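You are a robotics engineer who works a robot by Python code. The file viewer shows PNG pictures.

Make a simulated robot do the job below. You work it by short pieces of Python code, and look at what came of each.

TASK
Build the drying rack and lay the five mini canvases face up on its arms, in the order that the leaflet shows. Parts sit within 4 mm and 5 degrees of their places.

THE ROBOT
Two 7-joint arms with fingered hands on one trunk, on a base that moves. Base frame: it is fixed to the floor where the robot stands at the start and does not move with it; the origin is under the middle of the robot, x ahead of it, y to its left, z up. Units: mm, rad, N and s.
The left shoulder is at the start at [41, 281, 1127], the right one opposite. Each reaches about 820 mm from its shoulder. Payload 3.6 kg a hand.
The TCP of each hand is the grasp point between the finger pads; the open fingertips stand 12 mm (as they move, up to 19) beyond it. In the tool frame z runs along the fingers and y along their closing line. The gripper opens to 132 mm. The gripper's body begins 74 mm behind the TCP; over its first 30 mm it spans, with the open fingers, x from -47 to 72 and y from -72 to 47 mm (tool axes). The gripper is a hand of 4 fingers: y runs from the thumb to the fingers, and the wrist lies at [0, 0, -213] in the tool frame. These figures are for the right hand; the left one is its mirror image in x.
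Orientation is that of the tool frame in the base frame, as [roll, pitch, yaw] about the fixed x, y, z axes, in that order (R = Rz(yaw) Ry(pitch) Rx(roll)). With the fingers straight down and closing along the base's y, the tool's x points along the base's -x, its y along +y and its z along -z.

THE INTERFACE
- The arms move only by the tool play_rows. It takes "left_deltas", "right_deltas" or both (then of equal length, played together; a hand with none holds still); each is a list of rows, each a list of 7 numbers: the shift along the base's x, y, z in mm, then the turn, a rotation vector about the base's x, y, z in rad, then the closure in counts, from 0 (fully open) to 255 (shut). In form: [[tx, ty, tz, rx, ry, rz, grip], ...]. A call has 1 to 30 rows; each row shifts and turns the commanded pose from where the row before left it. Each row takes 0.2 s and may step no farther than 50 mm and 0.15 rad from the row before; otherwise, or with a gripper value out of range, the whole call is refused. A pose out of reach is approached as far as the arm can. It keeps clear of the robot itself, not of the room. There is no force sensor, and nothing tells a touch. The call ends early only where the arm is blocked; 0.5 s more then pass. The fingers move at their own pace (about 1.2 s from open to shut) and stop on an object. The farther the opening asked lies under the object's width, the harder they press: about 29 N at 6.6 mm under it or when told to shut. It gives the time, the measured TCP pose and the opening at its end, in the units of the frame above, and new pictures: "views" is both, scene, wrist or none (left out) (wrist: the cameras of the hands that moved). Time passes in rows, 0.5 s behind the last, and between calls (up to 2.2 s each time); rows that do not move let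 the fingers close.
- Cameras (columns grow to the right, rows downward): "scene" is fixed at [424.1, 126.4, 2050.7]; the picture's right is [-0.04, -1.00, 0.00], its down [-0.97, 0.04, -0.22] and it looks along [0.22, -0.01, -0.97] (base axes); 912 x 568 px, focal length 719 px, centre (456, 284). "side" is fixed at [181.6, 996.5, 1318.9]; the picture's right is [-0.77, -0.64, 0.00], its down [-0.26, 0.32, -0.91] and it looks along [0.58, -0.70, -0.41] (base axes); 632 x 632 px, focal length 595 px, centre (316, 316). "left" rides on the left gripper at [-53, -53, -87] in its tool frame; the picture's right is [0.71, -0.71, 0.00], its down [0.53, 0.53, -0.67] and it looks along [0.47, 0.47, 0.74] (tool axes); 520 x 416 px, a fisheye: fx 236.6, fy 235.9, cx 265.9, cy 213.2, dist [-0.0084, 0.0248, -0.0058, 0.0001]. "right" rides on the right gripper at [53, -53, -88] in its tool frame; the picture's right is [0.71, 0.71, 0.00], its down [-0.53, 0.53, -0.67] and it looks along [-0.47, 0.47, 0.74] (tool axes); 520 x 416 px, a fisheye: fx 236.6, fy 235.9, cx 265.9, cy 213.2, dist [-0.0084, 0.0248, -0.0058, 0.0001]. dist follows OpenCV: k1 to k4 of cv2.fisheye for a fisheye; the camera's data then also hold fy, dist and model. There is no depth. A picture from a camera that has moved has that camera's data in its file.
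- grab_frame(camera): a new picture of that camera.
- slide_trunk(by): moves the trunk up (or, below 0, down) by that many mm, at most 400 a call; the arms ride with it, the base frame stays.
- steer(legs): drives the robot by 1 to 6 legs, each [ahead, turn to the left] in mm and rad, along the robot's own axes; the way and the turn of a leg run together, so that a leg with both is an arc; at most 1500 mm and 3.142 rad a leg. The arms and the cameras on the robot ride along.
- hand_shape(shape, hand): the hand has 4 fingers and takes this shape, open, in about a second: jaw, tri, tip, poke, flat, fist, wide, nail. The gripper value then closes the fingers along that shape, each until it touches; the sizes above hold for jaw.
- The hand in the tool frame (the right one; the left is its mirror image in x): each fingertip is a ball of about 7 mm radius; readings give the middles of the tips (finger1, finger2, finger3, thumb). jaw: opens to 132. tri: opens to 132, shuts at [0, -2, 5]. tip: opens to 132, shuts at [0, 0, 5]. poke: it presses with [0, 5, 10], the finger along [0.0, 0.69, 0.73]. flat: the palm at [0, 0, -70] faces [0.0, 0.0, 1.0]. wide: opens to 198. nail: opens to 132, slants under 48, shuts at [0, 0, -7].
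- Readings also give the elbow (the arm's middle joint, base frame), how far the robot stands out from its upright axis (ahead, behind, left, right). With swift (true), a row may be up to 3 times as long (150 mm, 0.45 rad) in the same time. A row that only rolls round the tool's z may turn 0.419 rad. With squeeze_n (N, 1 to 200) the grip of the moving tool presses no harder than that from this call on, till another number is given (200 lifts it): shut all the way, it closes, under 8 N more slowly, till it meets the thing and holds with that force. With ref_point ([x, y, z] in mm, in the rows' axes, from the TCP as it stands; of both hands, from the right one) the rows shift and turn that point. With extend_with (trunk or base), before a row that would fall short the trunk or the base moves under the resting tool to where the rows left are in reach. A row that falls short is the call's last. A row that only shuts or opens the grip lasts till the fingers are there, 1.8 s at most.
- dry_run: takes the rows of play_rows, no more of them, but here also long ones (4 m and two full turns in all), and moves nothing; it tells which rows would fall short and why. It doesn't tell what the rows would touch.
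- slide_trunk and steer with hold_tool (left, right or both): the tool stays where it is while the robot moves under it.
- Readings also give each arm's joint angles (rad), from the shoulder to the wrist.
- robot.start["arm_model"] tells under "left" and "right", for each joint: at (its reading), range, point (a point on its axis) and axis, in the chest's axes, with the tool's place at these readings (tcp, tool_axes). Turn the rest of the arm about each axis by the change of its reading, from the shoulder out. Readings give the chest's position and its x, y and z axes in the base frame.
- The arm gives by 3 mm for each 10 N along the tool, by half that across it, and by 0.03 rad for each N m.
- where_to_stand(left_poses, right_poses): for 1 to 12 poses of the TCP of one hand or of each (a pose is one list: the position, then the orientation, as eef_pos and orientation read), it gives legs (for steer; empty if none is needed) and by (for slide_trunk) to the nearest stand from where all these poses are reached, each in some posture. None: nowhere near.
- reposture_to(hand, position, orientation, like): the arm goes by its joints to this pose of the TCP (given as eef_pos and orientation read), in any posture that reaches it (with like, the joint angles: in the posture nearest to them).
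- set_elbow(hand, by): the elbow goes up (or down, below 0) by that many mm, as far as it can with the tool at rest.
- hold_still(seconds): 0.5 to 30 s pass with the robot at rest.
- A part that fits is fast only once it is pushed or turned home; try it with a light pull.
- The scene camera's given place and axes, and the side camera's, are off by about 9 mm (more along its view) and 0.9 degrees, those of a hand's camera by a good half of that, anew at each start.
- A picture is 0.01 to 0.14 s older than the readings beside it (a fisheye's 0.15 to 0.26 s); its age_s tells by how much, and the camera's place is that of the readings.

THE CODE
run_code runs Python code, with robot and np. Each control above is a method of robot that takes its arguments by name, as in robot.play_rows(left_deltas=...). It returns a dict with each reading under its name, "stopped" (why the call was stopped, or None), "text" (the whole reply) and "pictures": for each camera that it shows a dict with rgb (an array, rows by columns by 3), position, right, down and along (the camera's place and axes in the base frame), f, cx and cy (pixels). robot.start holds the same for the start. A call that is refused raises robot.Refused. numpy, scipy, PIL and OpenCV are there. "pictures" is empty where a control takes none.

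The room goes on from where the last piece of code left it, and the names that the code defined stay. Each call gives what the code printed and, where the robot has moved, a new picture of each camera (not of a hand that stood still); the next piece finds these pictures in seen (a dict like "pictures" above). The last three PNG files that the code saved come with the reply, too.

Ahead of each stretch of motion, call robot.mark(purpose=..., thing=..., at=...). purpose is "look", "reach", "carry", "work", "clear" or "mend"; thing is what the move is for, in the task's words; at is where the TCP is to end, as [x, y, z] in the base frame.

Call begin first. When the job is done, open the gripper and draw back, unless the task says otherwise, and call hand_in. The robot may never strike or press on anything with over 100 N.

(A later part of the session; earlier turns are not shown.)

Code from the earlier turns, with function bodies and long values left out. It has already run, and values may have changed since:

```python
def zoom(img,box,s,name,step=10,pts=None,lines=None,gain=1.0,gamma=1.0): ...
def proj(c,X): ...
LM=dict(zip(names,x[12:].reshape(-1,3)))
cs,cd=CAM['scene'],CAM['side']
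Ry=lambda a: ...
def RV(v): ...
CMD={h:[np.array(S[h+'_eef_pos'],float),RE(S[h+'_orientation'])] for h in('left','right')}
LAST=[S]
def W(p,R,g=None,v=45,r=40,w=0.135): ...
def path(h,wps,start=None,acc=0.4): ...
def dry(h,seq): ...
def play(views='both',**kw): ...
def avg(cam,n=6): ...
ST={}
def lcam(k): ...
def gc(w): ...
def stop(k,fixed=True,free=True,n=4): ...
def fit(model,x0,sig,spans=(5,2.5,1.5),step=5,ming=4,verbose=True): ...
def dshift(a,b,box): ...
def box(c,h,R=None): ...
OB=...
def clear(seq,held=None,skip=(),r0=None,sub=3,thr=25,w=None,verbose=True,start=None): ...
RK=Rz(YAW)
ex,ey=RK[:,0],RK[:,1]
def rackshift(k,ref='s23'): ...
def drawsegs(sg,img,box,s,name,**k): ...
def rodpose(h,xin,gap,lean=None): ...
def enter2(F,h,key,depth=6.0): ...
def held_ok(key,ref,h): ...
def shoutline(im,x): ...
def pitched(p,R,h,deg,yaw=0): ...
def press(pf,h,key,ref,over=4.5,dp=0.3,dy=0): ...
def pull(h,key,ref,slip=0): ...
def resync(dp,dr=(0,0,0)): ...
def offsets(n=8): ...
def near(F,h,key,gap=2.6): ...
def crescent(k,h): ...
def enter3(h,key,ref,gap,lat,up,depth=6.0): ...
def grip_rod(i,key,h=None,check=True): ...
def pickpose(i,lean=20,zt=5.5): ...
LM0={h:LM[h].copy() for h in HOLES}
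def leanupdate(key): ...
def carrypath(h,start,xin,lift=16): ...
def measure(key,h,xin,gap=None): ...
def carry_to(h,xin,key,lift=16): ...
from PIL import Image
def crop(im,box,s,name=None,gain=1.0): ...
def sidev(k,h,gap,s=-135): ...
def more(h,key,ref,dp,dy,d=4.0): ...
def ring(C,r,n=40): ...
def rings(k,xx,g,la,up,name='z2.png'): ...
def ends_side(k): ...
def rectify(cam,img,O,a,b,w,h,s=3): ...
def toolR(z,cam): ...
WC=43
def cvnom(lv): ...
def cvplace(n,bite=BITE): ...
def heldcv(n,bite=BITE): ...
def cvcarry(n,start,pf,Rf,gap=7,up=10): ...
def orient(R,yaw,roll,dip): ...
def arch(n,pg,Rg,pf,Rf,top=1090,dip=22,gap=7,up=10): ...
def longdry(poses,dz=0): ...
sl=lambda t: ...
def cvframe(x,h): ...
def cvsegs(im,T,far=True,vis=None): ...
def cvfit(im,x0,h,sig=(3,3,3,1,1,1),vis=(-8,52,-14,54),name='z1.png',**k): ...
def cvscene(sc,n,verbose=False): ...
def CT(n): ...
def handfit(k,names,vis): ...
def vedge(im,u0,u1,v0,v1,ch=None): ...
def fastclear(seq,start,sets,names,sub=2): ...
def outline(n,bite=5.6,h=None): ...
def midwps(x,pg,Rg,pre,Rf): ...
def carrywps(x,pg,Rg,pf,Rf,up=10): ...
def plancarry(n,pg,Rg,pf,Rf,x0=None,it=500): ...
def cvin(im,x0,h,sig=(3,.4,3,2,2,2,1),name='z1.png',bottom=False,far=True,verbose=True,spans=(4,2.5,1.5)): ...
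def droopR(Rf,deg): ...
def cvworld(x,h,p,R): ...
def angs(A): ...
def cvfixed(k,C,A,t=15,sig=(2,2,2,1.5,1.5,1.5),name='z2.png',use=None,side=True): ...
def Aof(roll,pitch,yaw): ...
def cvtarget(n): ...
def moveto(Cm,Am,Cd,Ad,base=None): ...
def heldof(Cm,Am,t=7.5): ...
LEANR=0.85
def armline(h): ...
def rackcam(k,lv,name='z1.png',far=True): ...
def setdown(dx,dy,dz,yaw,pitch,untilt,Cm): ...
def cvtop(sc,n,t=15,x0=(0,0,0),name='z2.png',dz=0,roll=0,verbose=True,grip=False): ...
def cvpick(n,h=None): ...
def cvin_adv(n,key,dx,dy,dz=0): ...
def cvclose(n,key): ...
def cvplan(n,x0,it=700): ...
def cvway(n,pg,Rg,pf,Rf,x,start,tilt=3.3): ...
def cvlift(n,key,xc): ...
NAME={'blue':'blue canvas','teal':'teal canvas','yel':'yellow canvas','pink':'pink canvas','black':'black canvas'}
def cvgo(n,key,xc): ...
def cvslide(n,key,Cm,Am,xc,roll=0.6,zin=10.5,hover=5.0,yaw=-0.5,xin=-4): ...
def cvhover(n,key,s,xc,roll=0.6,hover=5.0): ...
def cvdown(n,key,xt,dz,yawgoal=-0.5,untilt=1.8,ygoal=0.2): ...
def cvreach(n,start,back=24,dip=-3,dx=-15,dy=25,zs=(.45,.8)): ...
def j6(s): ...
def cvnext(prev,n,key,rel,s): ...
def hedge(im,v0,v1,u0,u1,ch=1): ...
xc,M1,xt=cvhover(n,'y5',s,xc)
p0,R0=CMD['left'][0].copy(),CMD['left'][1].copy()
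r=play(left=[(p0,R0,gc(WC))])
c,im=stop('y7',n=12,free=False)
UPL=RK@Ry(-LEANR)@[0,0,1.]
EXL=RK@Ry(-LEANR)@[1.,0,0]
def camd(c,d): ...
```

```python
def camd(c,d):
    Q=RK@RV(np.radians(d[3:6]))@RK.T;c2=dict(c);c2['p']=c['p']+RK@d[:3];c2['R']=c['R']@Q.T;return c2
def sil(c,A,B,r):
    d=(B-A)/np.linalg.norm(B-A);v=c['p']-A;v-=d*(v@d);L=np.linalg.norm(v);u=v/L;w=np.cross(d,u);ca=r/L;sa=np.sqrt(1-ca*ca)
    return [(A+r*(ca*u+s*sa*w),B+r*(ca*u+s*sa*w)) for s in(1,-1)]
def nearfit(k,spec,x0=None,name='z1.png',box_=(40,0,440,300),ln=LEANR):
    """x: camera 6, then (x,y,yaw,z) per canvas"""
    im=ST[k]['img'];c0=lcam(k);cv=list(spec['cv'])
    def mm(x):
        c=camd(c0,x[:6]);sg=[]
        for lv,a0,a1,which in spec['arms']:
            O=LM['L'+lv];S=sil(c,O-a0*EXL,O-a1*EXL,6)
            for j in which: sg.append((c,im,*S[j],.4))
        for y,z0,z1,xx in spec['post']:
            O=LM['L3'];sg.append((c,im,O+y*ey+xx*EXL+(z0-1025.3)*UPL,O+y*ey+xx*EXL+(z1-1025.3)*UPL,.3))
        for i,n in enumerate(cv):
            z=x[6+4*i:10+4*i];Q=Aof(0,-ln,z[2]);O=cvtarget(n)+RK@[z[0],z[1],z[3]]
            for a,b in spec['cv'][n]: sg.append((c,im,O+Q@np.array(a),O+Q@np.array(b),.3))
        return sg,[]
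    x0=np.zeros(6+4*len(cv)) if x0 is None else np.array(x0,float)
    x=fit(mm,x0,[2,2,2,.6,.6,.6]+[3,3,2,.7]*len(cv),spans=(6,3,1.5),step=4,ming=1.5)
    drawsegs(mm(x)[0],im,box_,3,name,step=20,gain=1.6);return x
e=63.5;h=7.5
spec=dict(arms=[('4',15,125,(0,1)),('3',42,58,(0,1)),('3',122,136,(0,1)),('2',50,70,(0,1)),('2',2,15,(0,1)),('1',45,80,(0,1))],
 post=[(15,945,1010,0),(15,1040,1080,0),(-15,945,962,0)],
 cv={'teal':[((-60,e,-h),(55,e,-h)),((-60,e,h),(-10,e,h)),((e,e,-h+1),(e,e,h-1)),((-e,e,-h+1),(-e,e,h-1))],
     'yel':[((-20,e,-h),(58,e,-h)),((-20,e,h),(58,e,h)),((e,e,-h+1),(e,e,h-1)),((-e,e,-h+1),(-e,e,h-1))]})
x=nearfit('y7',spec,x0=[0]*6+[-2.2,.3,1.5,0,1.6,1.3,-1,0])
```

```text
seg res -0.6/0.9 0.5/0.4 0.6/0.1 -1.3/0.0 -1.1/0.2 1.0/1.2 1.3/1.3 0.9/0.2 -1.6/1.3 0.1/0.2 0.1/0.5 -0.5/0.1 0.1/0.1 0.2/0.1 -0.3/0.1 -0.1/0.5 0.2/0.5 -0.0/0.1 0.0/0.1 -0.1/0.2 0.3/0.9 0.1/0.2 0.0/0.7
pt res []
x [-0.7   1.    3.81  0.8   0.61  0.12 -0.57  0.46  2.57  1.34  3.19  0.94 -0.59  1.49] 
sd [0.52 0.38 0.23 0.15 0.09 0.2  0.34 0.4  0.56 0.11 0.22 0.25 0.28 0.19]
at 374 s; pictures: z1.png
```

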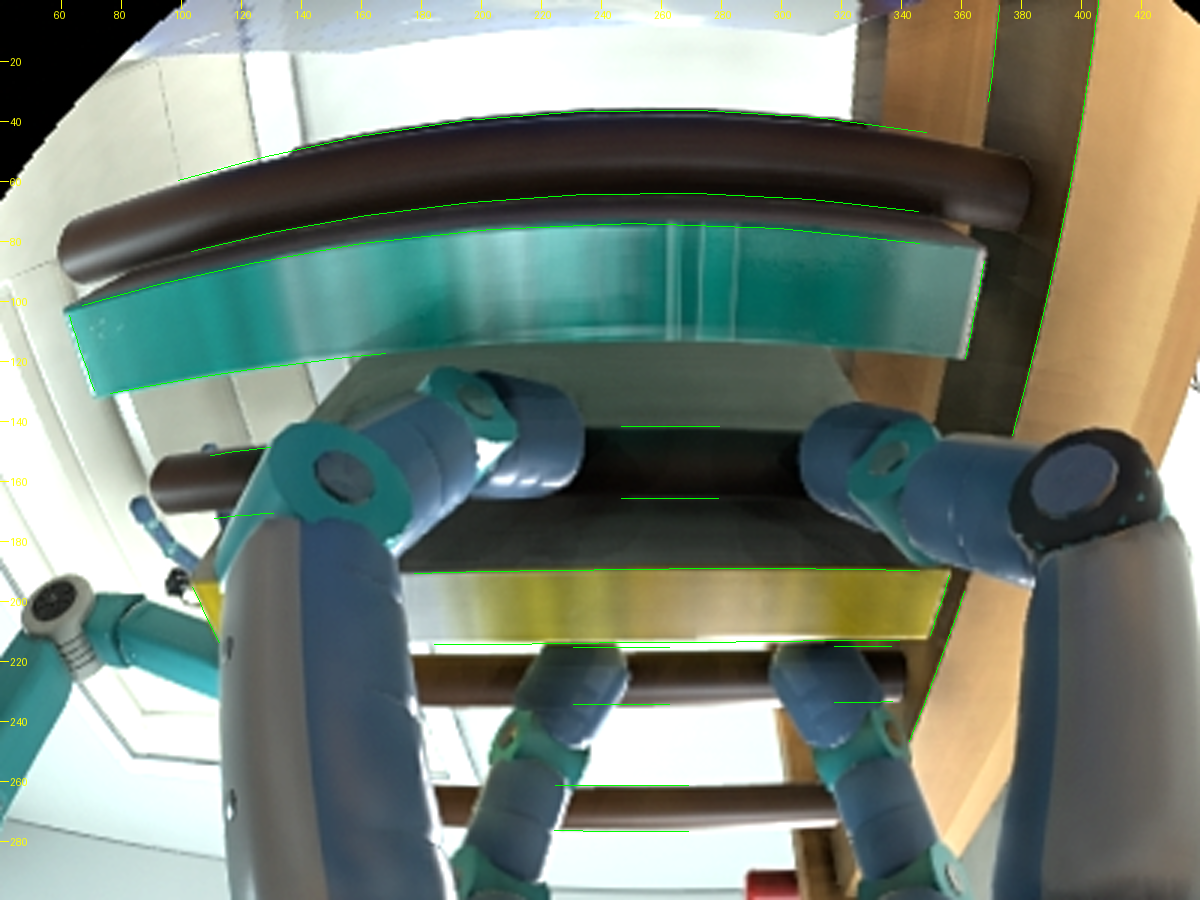

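```python
p0,R0=CMD['left'][0].copy(),CMD['left'][1].copy();g=gc(WC)
print(np.array(LAST[0]['left_fingertips'])@R0.T@RK)
pa=p0+1.2*ey+[0,0,7.5];pb=pa-2.2*ex-0.8*ey
s=[(p0+1.2*ey+[0,0,3.5],R0,g),(pa,R0,g),(pa,R0,g),(pb,R0,g),(pb,R0,g)]
clear(s,w=45,thr=12)
robot.mark(purpose='mend',thing=NAME['yel'],at=list(map(float,pb)))
r=play(left=s);c,im=stop('y8',n=12,free=False);print(r['left_fingertips'])
rackshift('y8','s44');print(cvtop(ST['y8']['sc'],'yel',grip=True,dz=.6,roll=.8))
x=nearfit('y8',spec,x0=[-.7,1,3.8,.8,.6,.1]+[-.6,.5,2.5,1.3,1.6,1.3,-1,2.5])
```

```text
[[-21.38  -6.12 -22.14]
 [-20.86  -5.65  20.23]
 [ 20.42  -4.49  19.6 ]
 [ 21.01  -4.95 -19.93]]
rows 5 {('hand', 'armL3'): (-0.6, 3), ('hand', 'armL2'): (3.9, 4), ('hand', 'cvteal'): (6.0, 0), ('hand', 'cvyel'): (-0.9, 4)} 
 margins [1.37 1.11 1.97 1.01 2.66 1.54 2.9 ] ikerr 0.0 qend [ 0.22  0.71 -0.6   1.5  -0.2   0.45  0.1 ] elbow [ 595.  578. 1128.]
log 155 rows 5
left t 375.2 stop None cmd [ 701.85  113.14 1044.72] read-cmd [ 3.05 -1.14 -0.02] rot mrad [ 2.43  0.55 -4.66] w 43.9
  cam in cmd tool [-50.03 -54.55 -87.45] fk-cmd [ 3.02 -0.17  2.39]
  q [ 0.23  0.72 -0.6   1.5  -0.2   0.45  0.12] elbow [598.9, 580.4, 1131.8] chest [190.3, 315.0, 1361.6]
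[[-28.1, -0.1, 4.8], [-0.5, 29.0, 5.9], [28.1, -0.8, 5.6], [0.4, -29.0, 4.7]]
shift px: left top [0.37 3.65] right top [0.39 3.7 ] slab [-0.48 -0.75] [1.56 4.85]
seg res -0.2/0.2 -0.0/0.0 0.0/0.1 0.2/0.2 0.5/0.0
pt res []
x [ 0.6   0.52 -0.48] 
sd [0.12 0.18 0.18]
[ 0.6   0.52 -0.48]
seg res 0.3/0.1 -0.3/0.8 0.3/0.1 -0.8/0.1 -0.1/0.1 -0.8/0.6 1.3/0.1 0.7/0.4 0.0/0.1 -0.1/0.6 -0.1/0.4 -1.1/0.2 0.1/0.1 0.2/0.1 -0.6/0.1 0.2/0.7 -0.1/0.3 -0.0/0.1 0.0/0.6 -0.8/0.6 0.6/0.2 0.2/1.2 -0.1/1.0
pt res []
x [-0.14  2.44  4.58  1.13  0.91  0.12 -1.18  1.38  2.43  0.72  3.38  5.98 -1.49  1.67] 
sd [0.45 0.26 0.21 0.12 0.07 0.18 0.43 0.54 0.91 0.1  0.19 0.21 0.29 0.18]
at 375 s; pictures: scene, left, side, z2.png, z1.png
```

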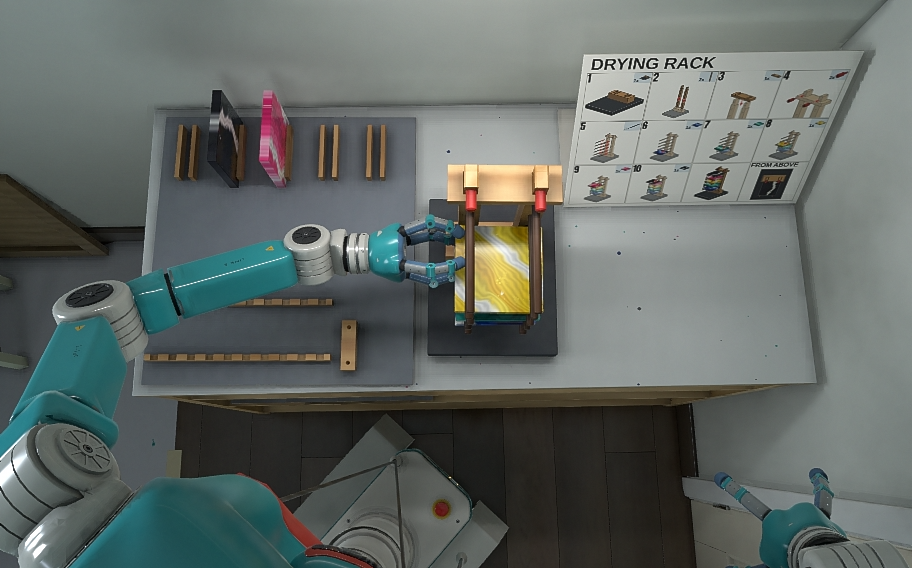

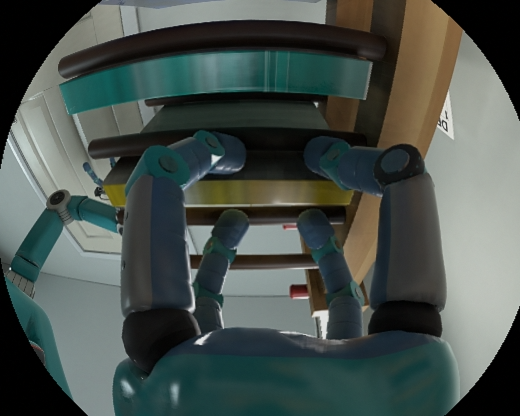

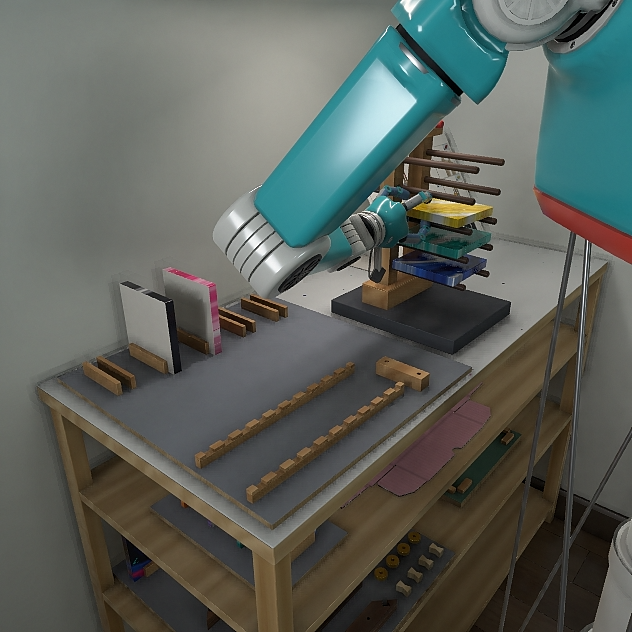

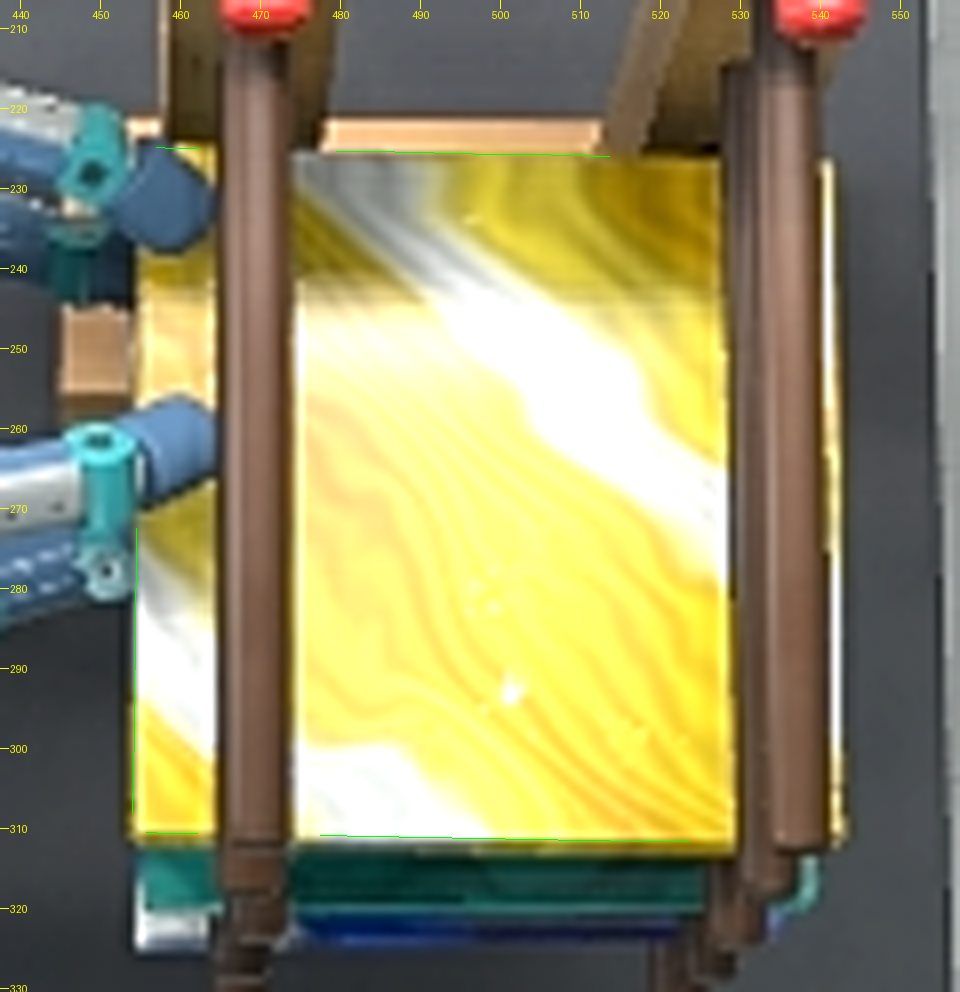

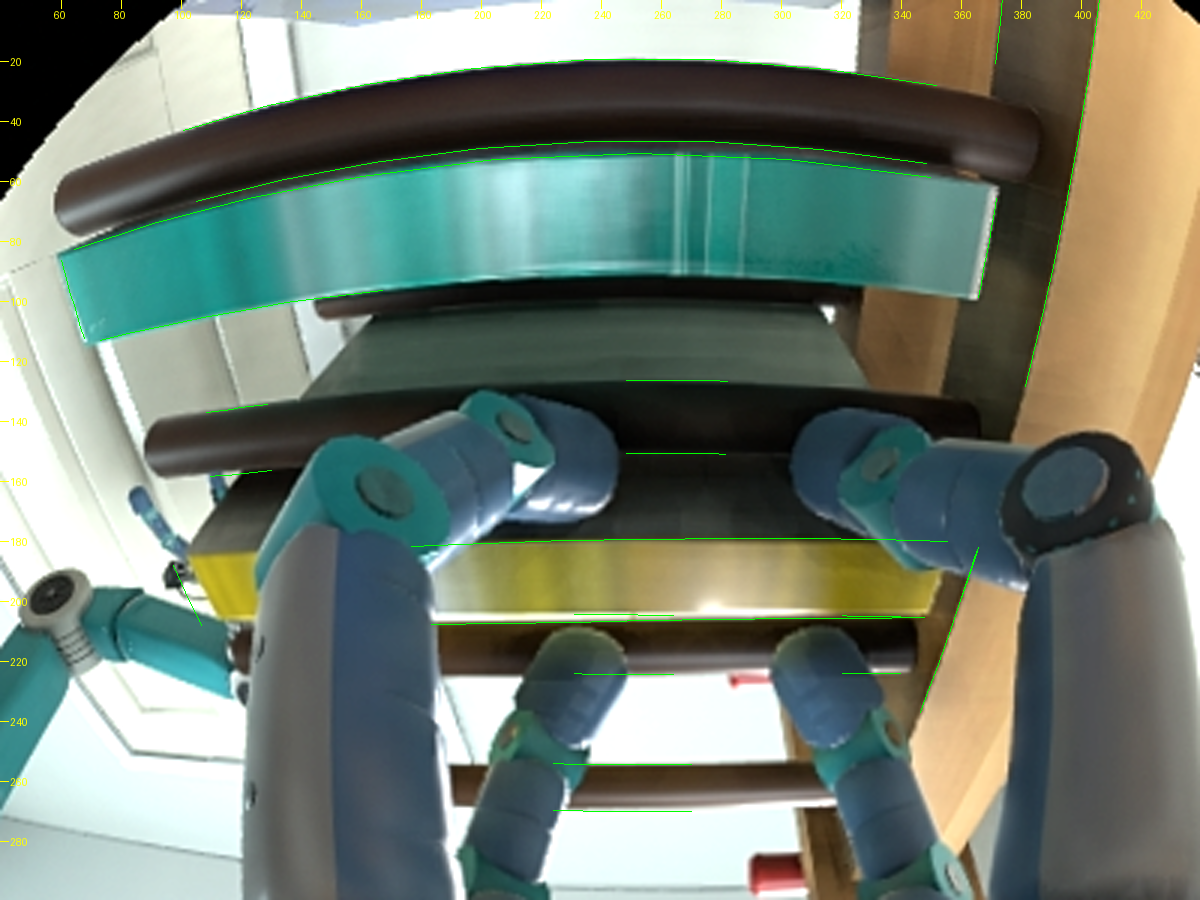

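```python
ks=[k for k in ST if 'sc' in ST[k]];i0=ks.index('s44')
for k in ks[max(0,i0-8):]:
    a,b=ST['s44']['sc'],ST[k]['sc']
    print(k,ST[k]['pc'].round(),'L',dshift(a,b,(442,152,485,172)),'R',dshift(a,b,(525,152,566,172)))
```

```text
s35 [ 640.  200. 1000.] L [-0.03 -0.03] R [ 0.08 -0.08]
s36 [632. 633. 875.] L [-0.01  0.02] R [-0.02 -0.03]
s37 [632. 624. 851.] L [-0.01  0.02] R [-0.02 -0.04]
s38 [632. 624. 851.] L [-0.01  0.02] R [-0.02 -0.03]
s39 [632. 624. 851.] L [-0.01  0.02] R [-0.01 -0.03]
s40 [628. 624. 851.] L [-0.02  0.02] R [-0.02 -0.06]
s41 [628. 624. 857.] L [0. 0.] R [-0.01 -0.03]
s43 [668. 100. 928.] L [-0.01  0.01] R [-0.   -0.02]
s44 [677. 100. 929.] L [0. 0.] R [ 0. -0.]
s45 [692.  99. 930.] L [ 0.05 -3.5 ] R [ 0.09 -0.21]
s46 [705.  99. 930.] L [ 0.01 -3.82] R [ 0.04 -0.56]
s47 [697.  99. 930.] L [-0.09  1.36] R [0.08 0.15]
s48 [634. 593. 851.] L [-0.06 -0.02] R [0.05 0.09]
s51 [641.  10. 928.] L [-0.08 -0.01] R [0.05 0.07]
s52 [653.  11. 928.] L [-0.08 -0.03] R [0.03 0.04]
s53 [663.  11. 928.] L [-0.27 -0.05] R [-0.16 -2.62]
s54 [671.  10. 928.] L [-0.01  1.06] R [-1.08  2.3 ]
s55 [633. 562. 852.] L [ 0.21 -0.  ] R [-0.1 -0.1]
s56 [641.  12. 978.] L [ 0.22 -0.02] R [-0.13 -0.14]
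s57 [664.  11. 978.] L [-0.21 -0.48] R [-0.39 -3.11]
s58 [672.  11. 978.] L [-0.19 -0.02] R [-0.36 -3.06]
s59 [683.  11. 978.] L [ 0.12 -1.36] R [-0.04 -4.39]
s60 [685.  13. 980.] L [-0.18 -1.3 ] R [-0.31 -4.26]
s61 [675.  13. 979.] L [-0.02  0.07] R [-0.34 -0.14]
s62 [672.  13. 979.] L [-0.09  1.08] R [-0.04  3.57]
s63 [632. 531. 852.] L [-0.06 -0.18] R [-0.16 -0.16]
s65 [643. 101. 979.] L [-0.06 -0.18] R [-0.19 -0.17]
s66 [665. 101. 978.] L [-0.12 -3.51] R [-0.1  -0.33]
s67 [682. 101. 978.] L [-0.2  -4.22] R [-0.15 -1.11]
s68 [673. 101. 976.] L [-0.4   3.36] R [-0.08  2.25]
s69 [631. 500. 852.] L [-0.   -0.04] R [-0.1   0.05]
s70 [ 641.   13. 1030.] L [-0.03 -0.03] R [-0.13  0.04]
s71 [ 662.   12. 1029.] L [-0.24 -1.3 ] R [-0.34 -4.17]
s72 [ 655.   11. 1030.] L [0.02 0.06] R [-0.34 -0.92]
s73 [ 662.   11. 1030.] L [-0.16 -0.59] R [-0.26 -3.47]
s74 [ 679.   11. 1030.] L [ 0.06 -1.7 ] R [-0.13 -4.63]
s75 [ 669.   11. 1029.] L [-0.73  1.27] R [0.71 2.86]
s76 [630. 469. 850.] L [-0.17  0.22] R [0.33 0.29]
s77 [ 645.  101. 1028.] L [-0.22  0.22] R [0.26 0.34]
s78 [ 659.  102. 1028.] L [-0.22  0.17] R [0.2  0.24]
s79 [ 659.  101. 1028.] L [-0.2   0.18] R [0.19 0.25]
s80 [ 669.  101. 1028.] L [-0.05 -3.17] R [ 0.03 -0.59]
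s81 [ 686.  100. 1028.] L [-0.09 -4.51] R [-0.09 -1.48]
s82 [ 676.  100. 1026.] L [-0.45  3.99] R [-0.1   2.71]
s83 [629. 438. 852.] L [-0.09  0.95] R [0.01 1.09]
s85 [629. 439. 853.] L [-0.11  0.95] R [0.   1.08]
s87 [ 646.   13. 1080.] L [-0.07  0.92] R [-0.02  1.05]
s88 [ 660.   14. 1081.] L [-0.25 -0.09] R [-0.29 -2.56]
s89 [ 678.   13. 1081.] L [-0.17 -1.84] R [-0.34 -4.84]
s90 [ 680.   12. 1082.] L [-0.12 -2.26] R [-0.3  -5.25]
s91 [ 684.   12. 1081.] L [-0.07 -1.6 ] R [-0.27 -4.6 ]
s92 [ 667.   13. 1080.] L [0.15 2.1 ] R [0.32 3.98]
s93 [628. 407. 853.] L [0.07 1.18] R [0.07 1.61]
s94 [ 652.  101. 1079.] L [0.06 1.19] R [0.02 1.61]
s95 [ 667.  101. 1080.] L [-0.01 -2.69] R [ 0.07 -0.1 ]
s96 [ 686.  100. 1080.] L [ 0.08 -5.5 ] R [-0.01 -2.17]
s97 [ 689.  100. 1079.] L [ 0.08 -4.79] R [-0.02 -1.07]
s98 [ 673.  100. 1077.] L [-0.55  3.71] R [0.01 3.03]
s99 [627. 376. 851.] L [-0.12  2.09] R [0.02 2.45]
s100 [ 647.   11. 1129.] L [-0.16  2.17] R [0.03 2.5 ]
s101 [ 662.   10. 1127.] L [-0.14 -1.08] R [-0.31 -4.11]
s102 [ 653.   11. 1128.] L [-0.18  2.97] R [-0.2  0.8]
s103 [ 661.   12. 1129.] L [-0.25 -1.03] R [-0.34 -4.11]
s104 [ 665.   10. 1129.] L [-0.02 -0.51] R [-0.13 -3.29]
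s105 [ 685.    9. 1129.] L [ 0.1 -1.6] R [-0.09 -4.64]
s106 [ 667.   10. 1127.] L [0.09 2.57] R [0.29 3.97]
s107 [626. 345. 852.] L [0.1  2.61] R [0.21 2.84]
s108 [ 651.  100. 1129.] L [0.07 2.68] R [0.21 2.93]
s109 [ 664.  100. 1128.] L [-0.03 -1.68] R [0.15 1.22]
s110 [ 688.  100. 1129.] L [ 0.02 -4.8 ] R [-0.01 -1.07]
s111 [ 668.  101. 1128.] L [-0.22  4.21] R [-0.    3.19]
c0 [865. 336. 916.] L [-0.15  2.97] R [0.18 3.03]
c1 [887. 335. 917.] L [-0.14  2.99] R [0.18 3.04]
c2 [887. 335. 917.] L [-0.19  3.03] R [0.18 3.05]
c3 [887. 335. 917.] L [-0.18  3.02] R [0.18 3.05]
c4 [887. 335. 933.] L [-0.16  3.  ] R [0.18 3.03]
c5 [699. 253. 950.] L [-0.16  3.  ] R [0.19 3.02]
c6 [702. 116. 948.] L [-0.16  2.98] R [0.18 3.03]
c7 [701. 112. 936.] L [-0.03  3.41] R [0.06 3.36]
c8 [703. 112. 937.] L [0.17 3.3 ] R [-0.02  3.4 ]
c9 [703. 112. 937.] L [0.19 2.81] R [0.13 3.09]
t0 [871. 590. 916.] L [0.16 3.07] R [0.1  3.02]
t1 [895. 590. 916.] L [0.17 3.06] R [0.1  3.05]
t2 [895. 590. 916.] L [0.17 3.06] R [0.1  3.03]
t3 [895. 590. 932.] L [0.18 3.08] R [0.11 3.05]
t4 [ 700.  253. 1002.] L [0.18 3.05] R [0.12 3.06]
t5 [701. 116. 994.] L [0.16 3.06] R [0.1  3.06]
t6 [700. 113. 989.] L [0.14 3.08] R [0.09 3.03]
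y0 [861. 251. 916.] L [0.16 3.06] R [0.08 3.06]
y1 [886. 250. 917.] L [0.19 3.05] R [0.07 3.05]
y2 [885. 250. 916.] L [0.18 3.08] R [0.1  3.07]
y3 [885. 250. 932.] L [0.17 3.07] R [0.1  3.07]
y4 [ 700.  253. 1052.] L [0.17 3.05] R [0.06 3.08]
y5 [ 702.  115. 1042.] L [0.16 3.04] R [0.09 3.07]
y6 [ 704.  113. 1037.] L [0.67 3.53] R [0.57 3.49]
y7 [ 704.  113. 1037.] L [0.21 3.09] R [0.03 3.16]
y8 [ 702.  113. 1045.] L [0.37 3.65] R [0.39 3.7 ]
at 375 s; pictures: none, as the robot has not moved
```

```python
p0,R0=CMD['left'][0].copy(),CMD['left'][1].copy();g=gc(WC)
pt=p0+2.8*ey-0.5*ex+[0,0,-57.5]
s=[(p0+0.3*ey+[0,0,-3],R0,g)]+path('left',[W(p0+1.5*ey+[0,0,-7],R0,v=8,r=3),W(p0+27*ey+[0,0,-7],R0,v=16,r=9),W(pt+24*ey,R0,v=22,r=9),W(pt,R0,v=12)],start=(p0+0.3*ey+[0,0,-3],R0,g))
pa=pt+[0,0,7.5];pb=pa+3.7*ex-1.2*ey
s2=[(pt+[0,0,3.5],R0,g),(pa,R0,g),(pa,R0,g),(pb,R0,g),(pb,R0,g)]
OB['cvteal']=box(cvtarget('teal')-1.8*ex+.4*ey,[63.5,63.5,7.5],Aof(0,-.85,2));OB['cvyel']=box(cvtarget('yel')+.6*ex+.5*ey,[63.5,63.5,7.5],Aof(0,-.85,-.5))
clear(s[2:],w=44,thr=14,start=s[1]);clear(s2,w=44,thr=14,start=s[-1]);print(dry('left',s+s2));print(np.array([a[0] for a in s]).round(1))
```

```text
rows 7 {('hand', 'armL3'): (5.7, 0), ('hand', 'armL2'): (11.8, 0), ('hand', 'cvteal'): (5.1, 6), ('hand', 'cvyel'): (5.2, 0), ('hand', 'armL4'): (4.4, 6), ('hand', 'cvblue'): (6.0, 6)} 
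 margins [1.31 1.   1.97 1.01 2.65 1.38 2.91] ikerr 0.0 qend [ 0.22  0.6  -0.59  1.27 -0.21  0.61  0.01] elbow [ 577.  554. 1108.]
rows 5 {('hand', 'armL4'): (1.0, 3), ('hand', 'armL3'): (5.4, 4), ('hand', 'cvblue'): (7.1, 0), ('hand', 'cvteal'): (-1.0, 1), ('hand', 'cvyel'): (0.8, 3), ('hand', 'postL'): (13.5, 3)} 
 margins [1.37 1.   1.97 1.21 2.65 1.4  2.98] ikerr 0.0 qend [ 0.23  0.61 -0.59  1.29 -0.21  0.6   0.03] elbow [ 581.  556. 1111.]
every row is in reach
[[ 701.9  113.4 1041.7]
 [ 701.9  114.4 1038.8]
 [ 702.3  125.2 1037.7]
 [ 702.8  139.3 1033.4]
 [ 702.6  140.  1013.4]
 [ 702.4  139.7  993.4]
 [ 702.   129.2  987.2]
 [ 701.6  120.4  987.2]
 [ 701.5  116.   987.2]]
at 375 s; pictures: scene, side
```

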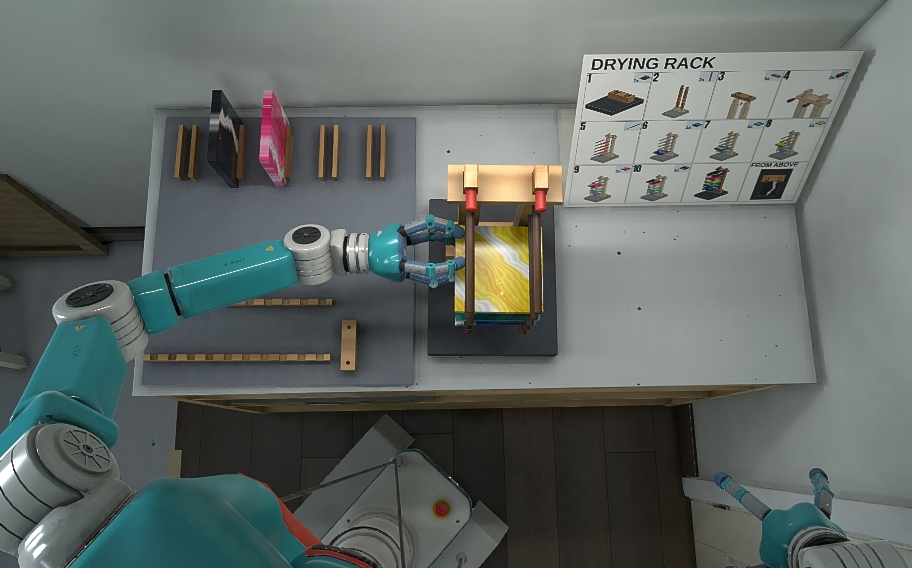

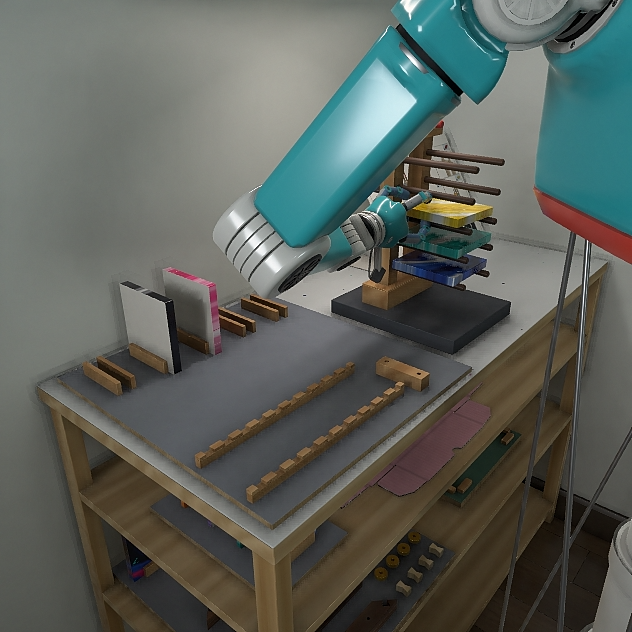

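```python
g2=gc(33)
pa=pt+[0,0,3.8];pb=pa+3.7*ex-1.2*ey
s2=[(pt,R0,g2),(pt+[0,0,2],R0,g2),(pa,R0,g2),(pa,R0,g2),(pb,R0,g2),(pb,R0,g2)]
clear(s2,w=33,thr=14,start=s[-1])
robot.mark(purpose='clear',thing=NAME['yel'],at=list(map(float,s[3][0])))
r=play(left=s[:2],views='none')
robot.mark(purpose='mend',thing=NAME['teal'],at=list(map(float,pb)))
r=play(left=s[2:]+s2[:1]);c,im=stop('y9',n=12);print(np.array(r['left_fingertips'])@R0.T@RK)
rackshift('y9','s44');print('yel',cvtop(ST['y9']['sc'],'yel',grip=True))
spec4=dict(arms=[('5',15,125,(0,1)),('4',45,55,(0,1)),('4',122,136,(0,1)),('3',55,65,(1,)),('2',45,80,(0,1))],
 post=[(15,905,960,0),(15,990,1030,0),(-15,900,912,0)],
 cv={'blue':[((-60,e,-h),(55,e,-h)),((-60,e,h),(-10,e,h)),((e,e,-h+1),(e,e,h-1)),((-e,e,-h+1),(-e,e,h-1))],
     'teal':[((-20,e,-h),(50,e,-h)),((-20,e,h),(58,e,h)),((e,e,-h+4),(e,e,h-1)),((-e,e,-h+1),(-e,e,h-1))]})
x=nearfit('y9',spec4,x0=[-.7,1,3.8,.8,.6,.1]+[0,.8,1.5,1,-.8,.6,2.3,1])
```

```text
rows 6 {('hand', 'armL4'): (1.2, 4), ('hand', 'armL3'): (10.3, 5), ('hand', 'cvblue'): (9.6, 0), ('hand', 'cvteal'): (-1.2, 2), ('hand', 'cvyel'): (7.5, 5)} 
 margins [1.37 1.   1.97 1.23 2.64 1.39 2.98] ikerr 0.0 qend [ 0.23  0.6  -0.59  1.27 -0.21  0.61  0.02] elbow [ 580.  554. 1110.]
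log 156 rows 2
left t 375.9 stop None cmd [ 701.9   114.44 1038.84] read-cmd [ 3.   -2.24  0.16] rot mrad [ 3.15 -0.43 -2.95] w 43.9
  q [ 0.22  0.71 -0.6   1.48 -0.2   0.46  0.1 ] elbow [595.2, 575.7, 1128.4] chest [190.2, 314.9, 1361.6]
log 157 rows 8
left t 378.8 stop None cmd [701.45 115.96 987.22] read-cmd [ 2.35 -2.26  0.68] rot mrad [ 3.13  0.57 -1.95] w 32.6
  cam in cmd tool [-50.27 -54.67 -85.93] fk-cmd [ 2.27 -1.78  4.12]
  q [ 0.23  0.6  -0.59  1.27 -0.22  0.61  0.02] elbow [579.9, 555.3, 1113.1] chest [190.2, 314.9, 1361.6]
[[-16.19  -5.8  -16.04]
 [-14.78  -4.46  16.12]
 [ 16.19  -4.21  16.03]
 [ 16.39  -4.52 -16.22]]
shift px: left top [0.23 3.08] right top [0.13 3.41] slab [-0.49 -0.75] [0.53 4.43]
seg res -0.3/0.3 0.0/0.0 -0.0/0.1 0.2/0.2 -0.0/0.1
pt res []
x [-0.71  1.33 -0.53] 
sd [0.12 0.18 0.17]
yel [-0.71  1.33 -0.53]
seg res -0.5/0.8 0.0/1.0 0.8/0.0 1.0/0.8 0.1/0.0 -0.4/0.6 -0.3/0.7 -0.6/0.6 -0.3/0.3 -0.2/0.1 0.4/0.2 -0.1/0.1 -0.1/0.7 -0.1/0.4 0.0/0.1 -0.0/0.1 -0.5/1.0 0.2/0.4 0.0/0.1 0.0/0.3
pt res []
x [ 1.46 -0.83  3.45  0.14  0.49  0.16  3.66  1.81  6.84  0.39  0.59 -1.22  1.11  2.94] 
sd [0.85 0.43 0.24 0.15 0.1  0.29 0.34 0.51 0.61 0.12 0.23 0.27 0.36 0.24]
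at 379 s; pictures: scene, left, side, z2.png, z1.png
```

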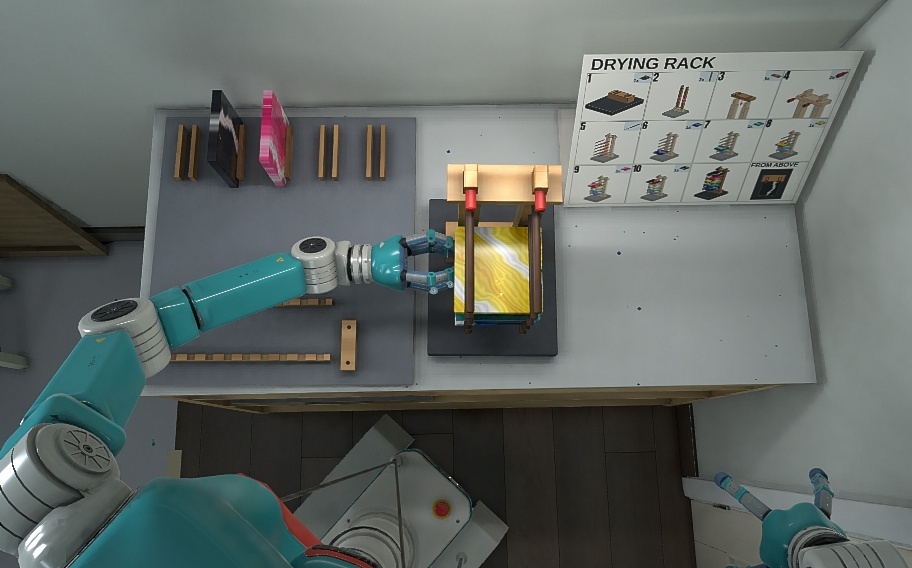

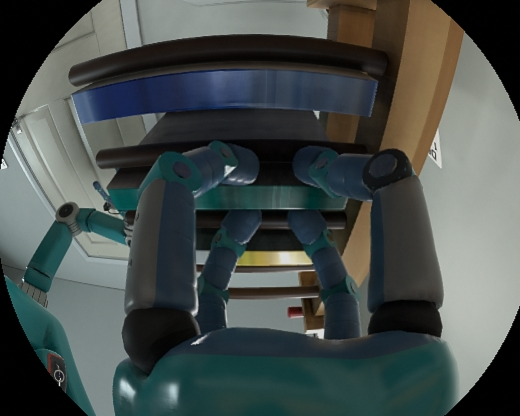

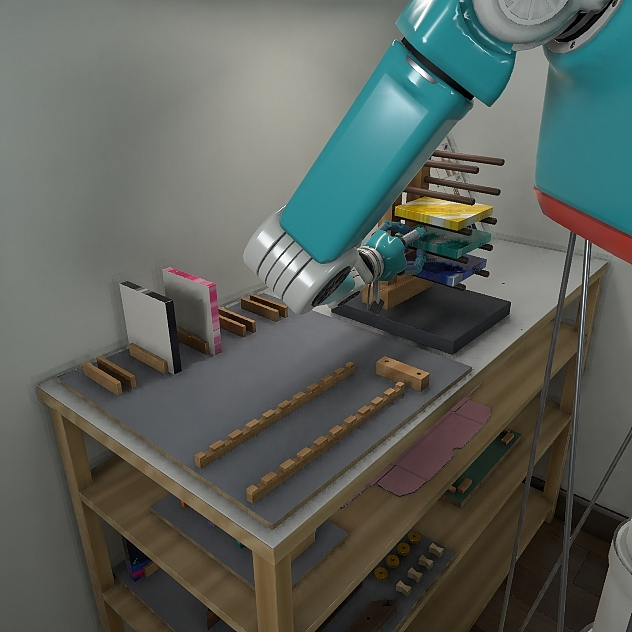

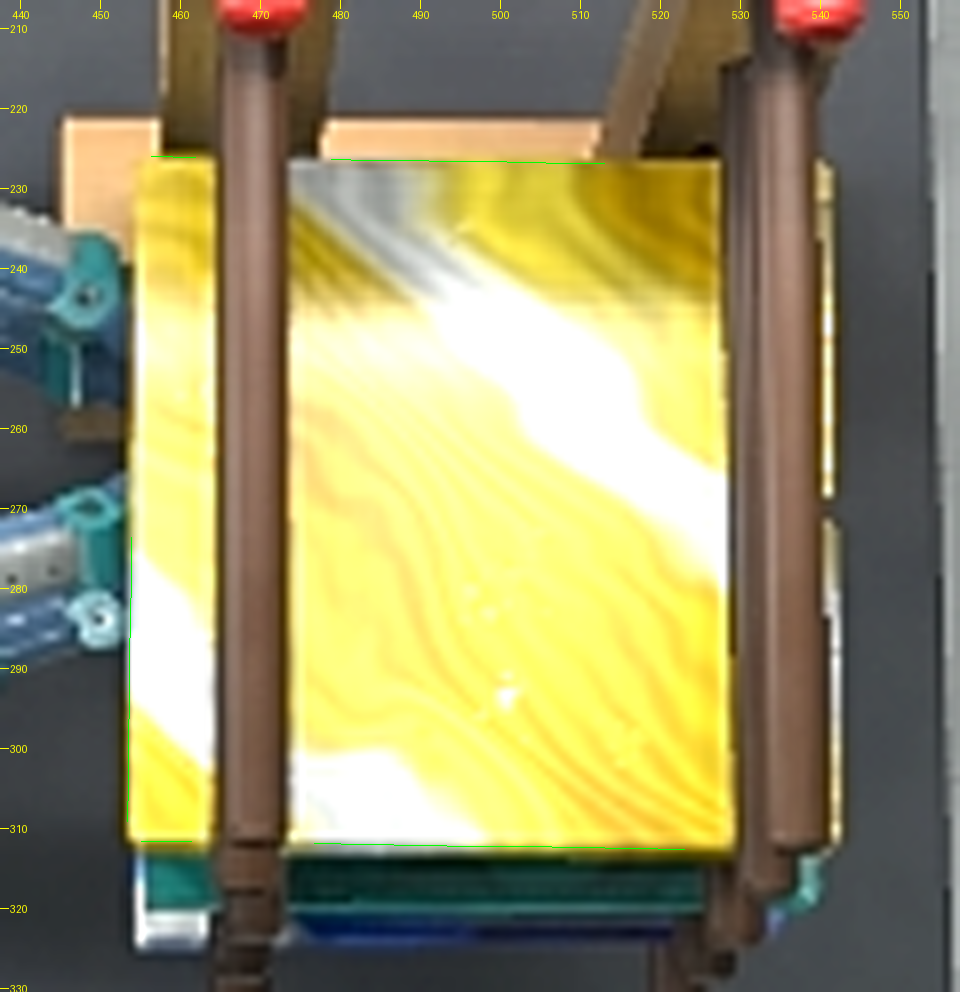

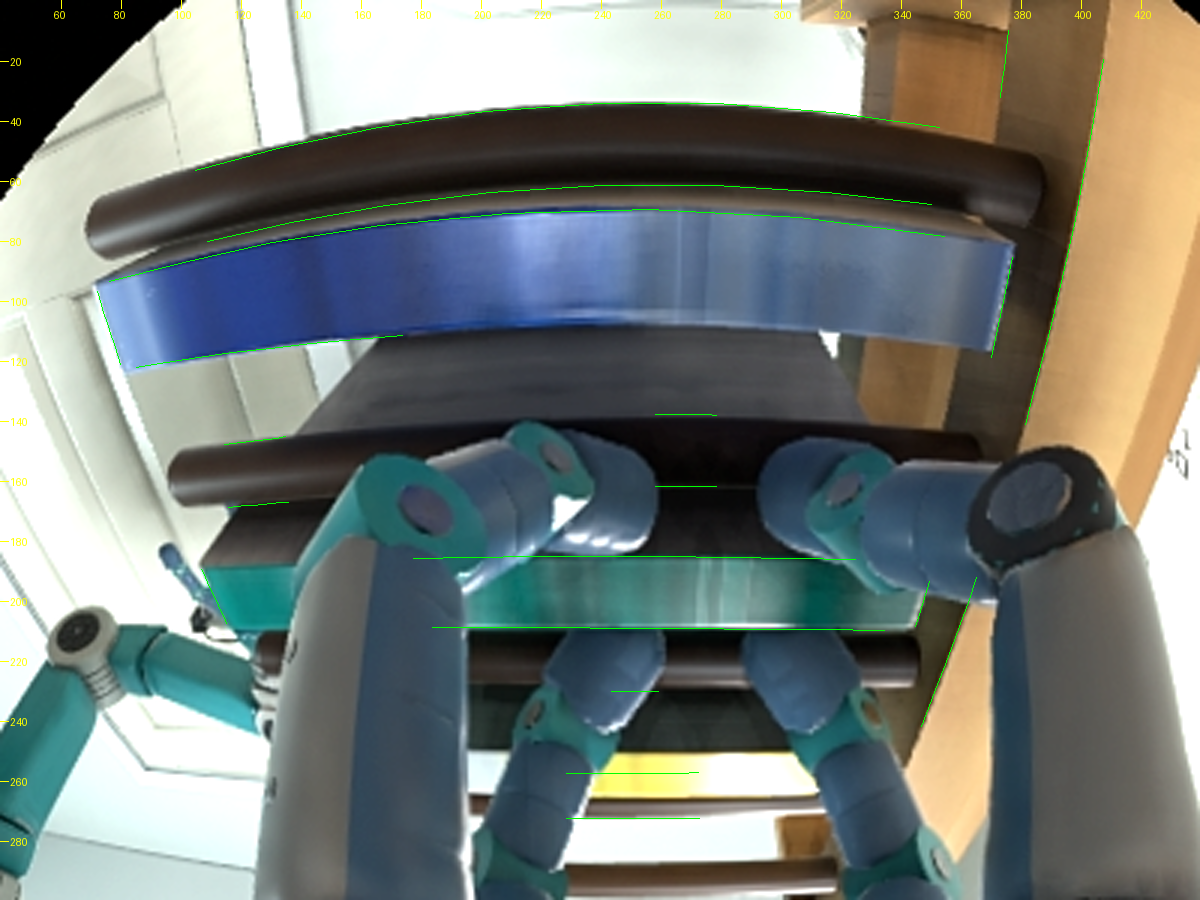

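```python
sc=avg('scene',20)['rgb']
def edges_of(n,x=(0,0,0)):
    Q=Aof(0,-LEANR,x[2]);O=cvtarget(n)+RK@[x[0],x[1],0];T=lambda a,b,z:tuple(proj(cs,O+Q@np.array([a,b,z])))
    return [[T(-e,e,h),T(-e,-e,h)],[T(-e,e,-h),T(-e,-e,-h)],[T(-e,e,h),T(-e+20,e,h)],[T(-e,-e,h),T(-e+20,-e,h)]]
zoom(sc,(448,304,548,334),14,'z1.png',step=5,gain=1.8,gamma=.8)
zoom(sc,(448,304,548,334),14,'z2.png',step=5,gain=1.8,gamma=.8,lines=sum([edges_of(n) for n in('blue','teal','yel')],[]))
```

```text
at 379 s; pictures: z1.png, z2.png
```

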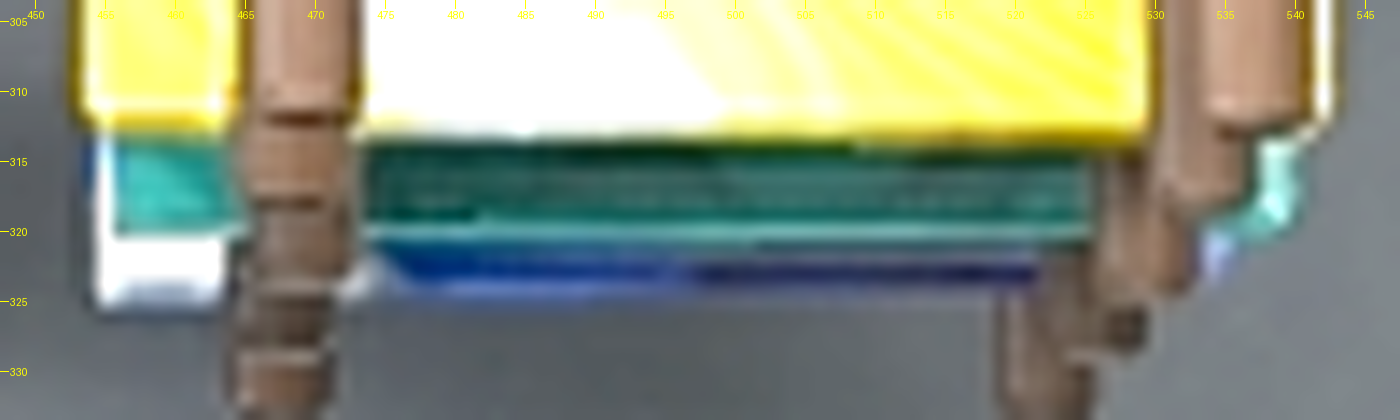

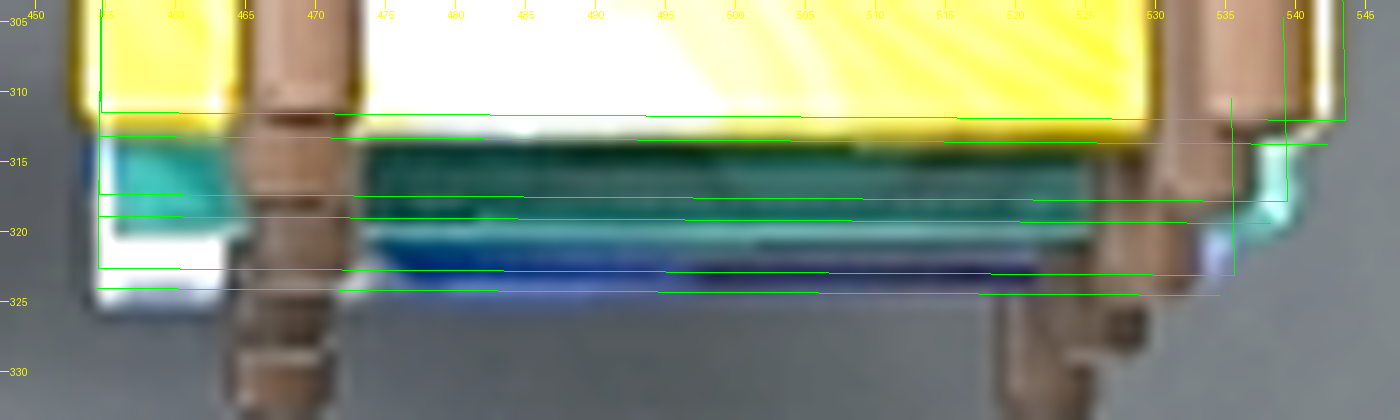

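```python
LML={k:LM0[k]-ex*(LM0[k][2]-858)*0.0135 for k in LM0}
def nearfit(k,spec,x0=None,name='z1.png',box_=(40,0,440,300),ln=.8,spans=(5,3,1.5),rr=5.7):
    im=ST[k]['img'];c0=lcam(k);cv=list(spec['cv']);UP=RK@Ry(-ln)@[0,0,1.];EX=RK@Ry(-ln)@[1.,0,0]
    def mm(x):
        c=camd(c0,x[:6]);sg=[]
        for lv,a0,a1,which in spec['arms']:
            O=LML[lv];S=sil(c,O-a0*EX,O-a1*EX,rr)
            for j in which: sg.append((c,im,*S[j],.6))
        for pk,y,z0,z1,xx in spec['post']:
            O=LML[pk+'3'];sg.append((c,im,O+y*ey+xx*EX+(z0-1025.3)*UP,O+y*ey+xx*EX+(z1-1025.3)*UP,.25))
        for i,n in enumerate(cv):
            z=x[6+6*i:12+6*i];Q=Aof(z[4],-ln+z[5],z[2]);O=cvtarget(n)+RK@[z[0],z[1],z[3]]
            for a,b in spec['cv'][n]: sg.append((c,im,O+Q@np.array(a),O+Q@np.array(b),.3))
        return sg,[]
    x0=np.zeros(6+6*len(cv)) if x0 is None else np.array(x0,float)
    x=fit(mm,x0,[2,2,2,.6,.6,.6]+[3,3,2,.5,.3,.3]*len(cv),spans=spans,step=4,ming=1.5)
    drawsegs(mm(x)[0],im,box_,3,name,step=20,gain=1.6);return x
spec4=dict(arms=[('L5',15,125,(0,1)),('L4',45,55,(0,1)),('L4',122,136,(0,1))],
 post=[('L',15,905,960,0),('L',15,990,1030,0),('L',-15,900,912,0),('R',-15,895,915,0),('R',15,895,915,0)],
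 cv={'teal':[((-5,e,-h),(35,e,-h)),((-10,e,h),(58,e,h)),((e,e,-h+6),(e,e,h-1)),((-e,e,-h+1),(-e,e,h-1)),((-e,20,-h),(-e,-30,-h)),((e,20,-h),(e,-40,-h)),((-e,61,-h),(-e,50,-h)),((-61,e,-h),(-48,e,-h))]})
x=nearfit('y9',spec4,x0=[0,0,3,.4,.5,.1]+[-1.5,0,1,0,0,0])
```

```text
seg res -0.3/0.5 0.1/0.7 -0.5/0.1 0.6/0.8 -0.0/0.1 0.3/0.3 -0.1/0.1 0.0/0.1 0.0/0.1 0.1/0.2 0.0/0.1 -0.2/0.8 0.0/0.4 -0.1/0.0 0.8/1.1 -0.0/0.1 -0.2/0.4 0.2/0.0 -0.2/0.1
pt res []
x [ 1.   -1.02  5.62  1.2   0.97  0.12  0.07 -2.25  0.36  0.88  2.33  0.12] 
sd [0.44 0.39 0.39 0.23 0.12 0.11 0.23 0.39 0.18 0.25 0.28 0.17]
at 379 s; pictures: z1.png
```

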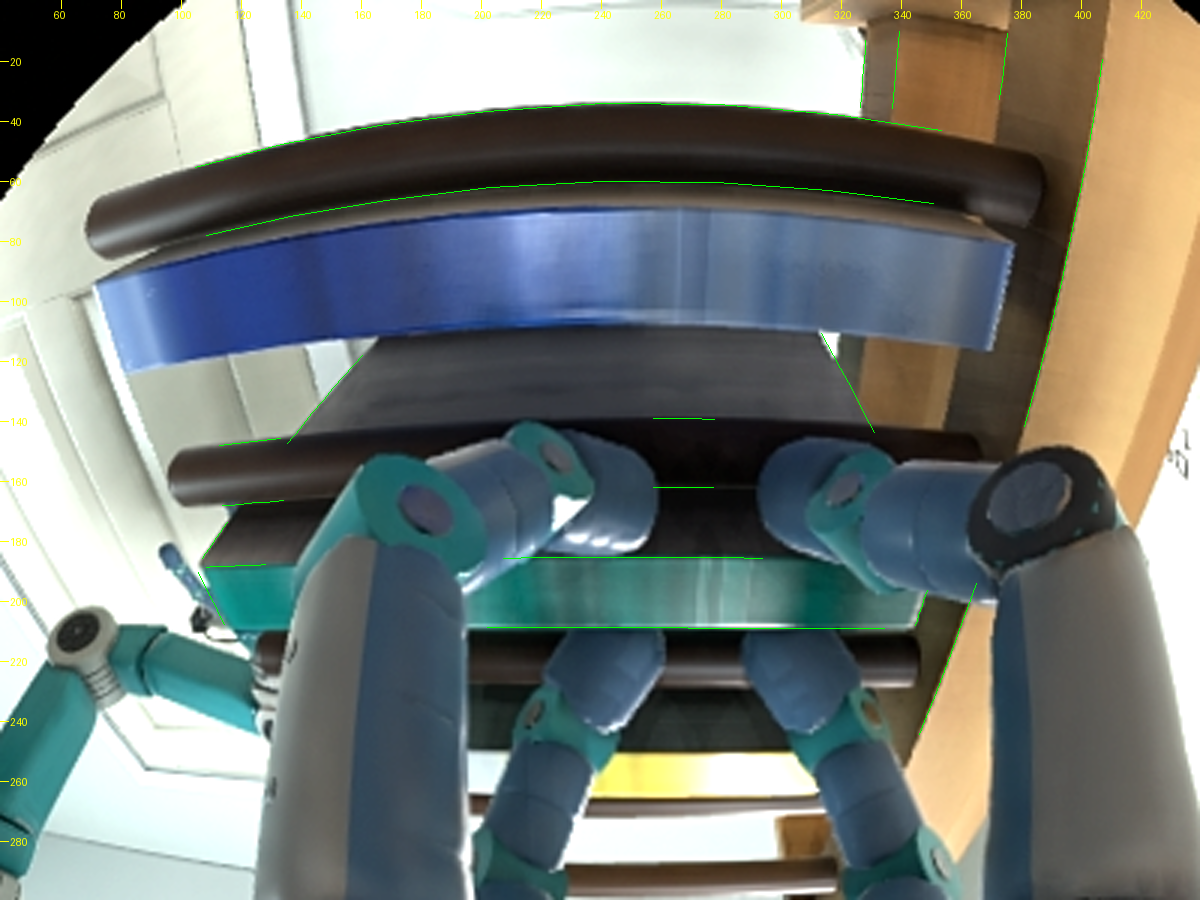

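```python
ims=[np.array(zoom(ST[k]['sc'],(448,308,548,330),12,None,step=5,gain=1.5,gamma=.8)) for k in('y0','y7','y9')]
Image.fromarray(np.vstack(ims)).save('z1.png')
ims=[np.array(zoom(ST[k]['sd'],(385,195,505,295),5,None,step=10,gain=1.5,gamma=.8)) for k in('y4','y9')]
Image.fromarray(np.hstack(ims)).save('z2.png')
for k in('y0','y4','y5','y7','y8','y9'):
    s_=ST[k]['sc'];print(k,[vedge(s_,u,u+6,318,323,1) for u in(477,490,503,515)],hedge(s_,315,318,536,544,1),hedge(s_,315,319,452,459,0), dshift(ST['y4']['sd'],ST[k]['sd'],(450,236,490,256)))
```

```text
y0 [319.35, 318.87, 318.71, 320.01] 537.84 454.47 [1.81 0.2 ]
y4 [319.22, 318.84, 318.72, 320.05] 537.83 454.46 [-0. -0.]
y5 [320.0, 319.79, 320.0, 320.35] 537.8 454.66 [-0.39 -0.47]
y7 [320.03, 319.57, 320.14, 320.27] 537.83 454.72 [-0.34 -0.33]
y8 [319.9, 319.67, 319.74, 319.78] 537.85 454.45 [-0.29 -0.12]
y9 [319.96, 319.66, 319.93, 319.78] 537.63 454.82 [-0.49 -0.11]
at 379 s; pictures: z1.png, z2.png
```

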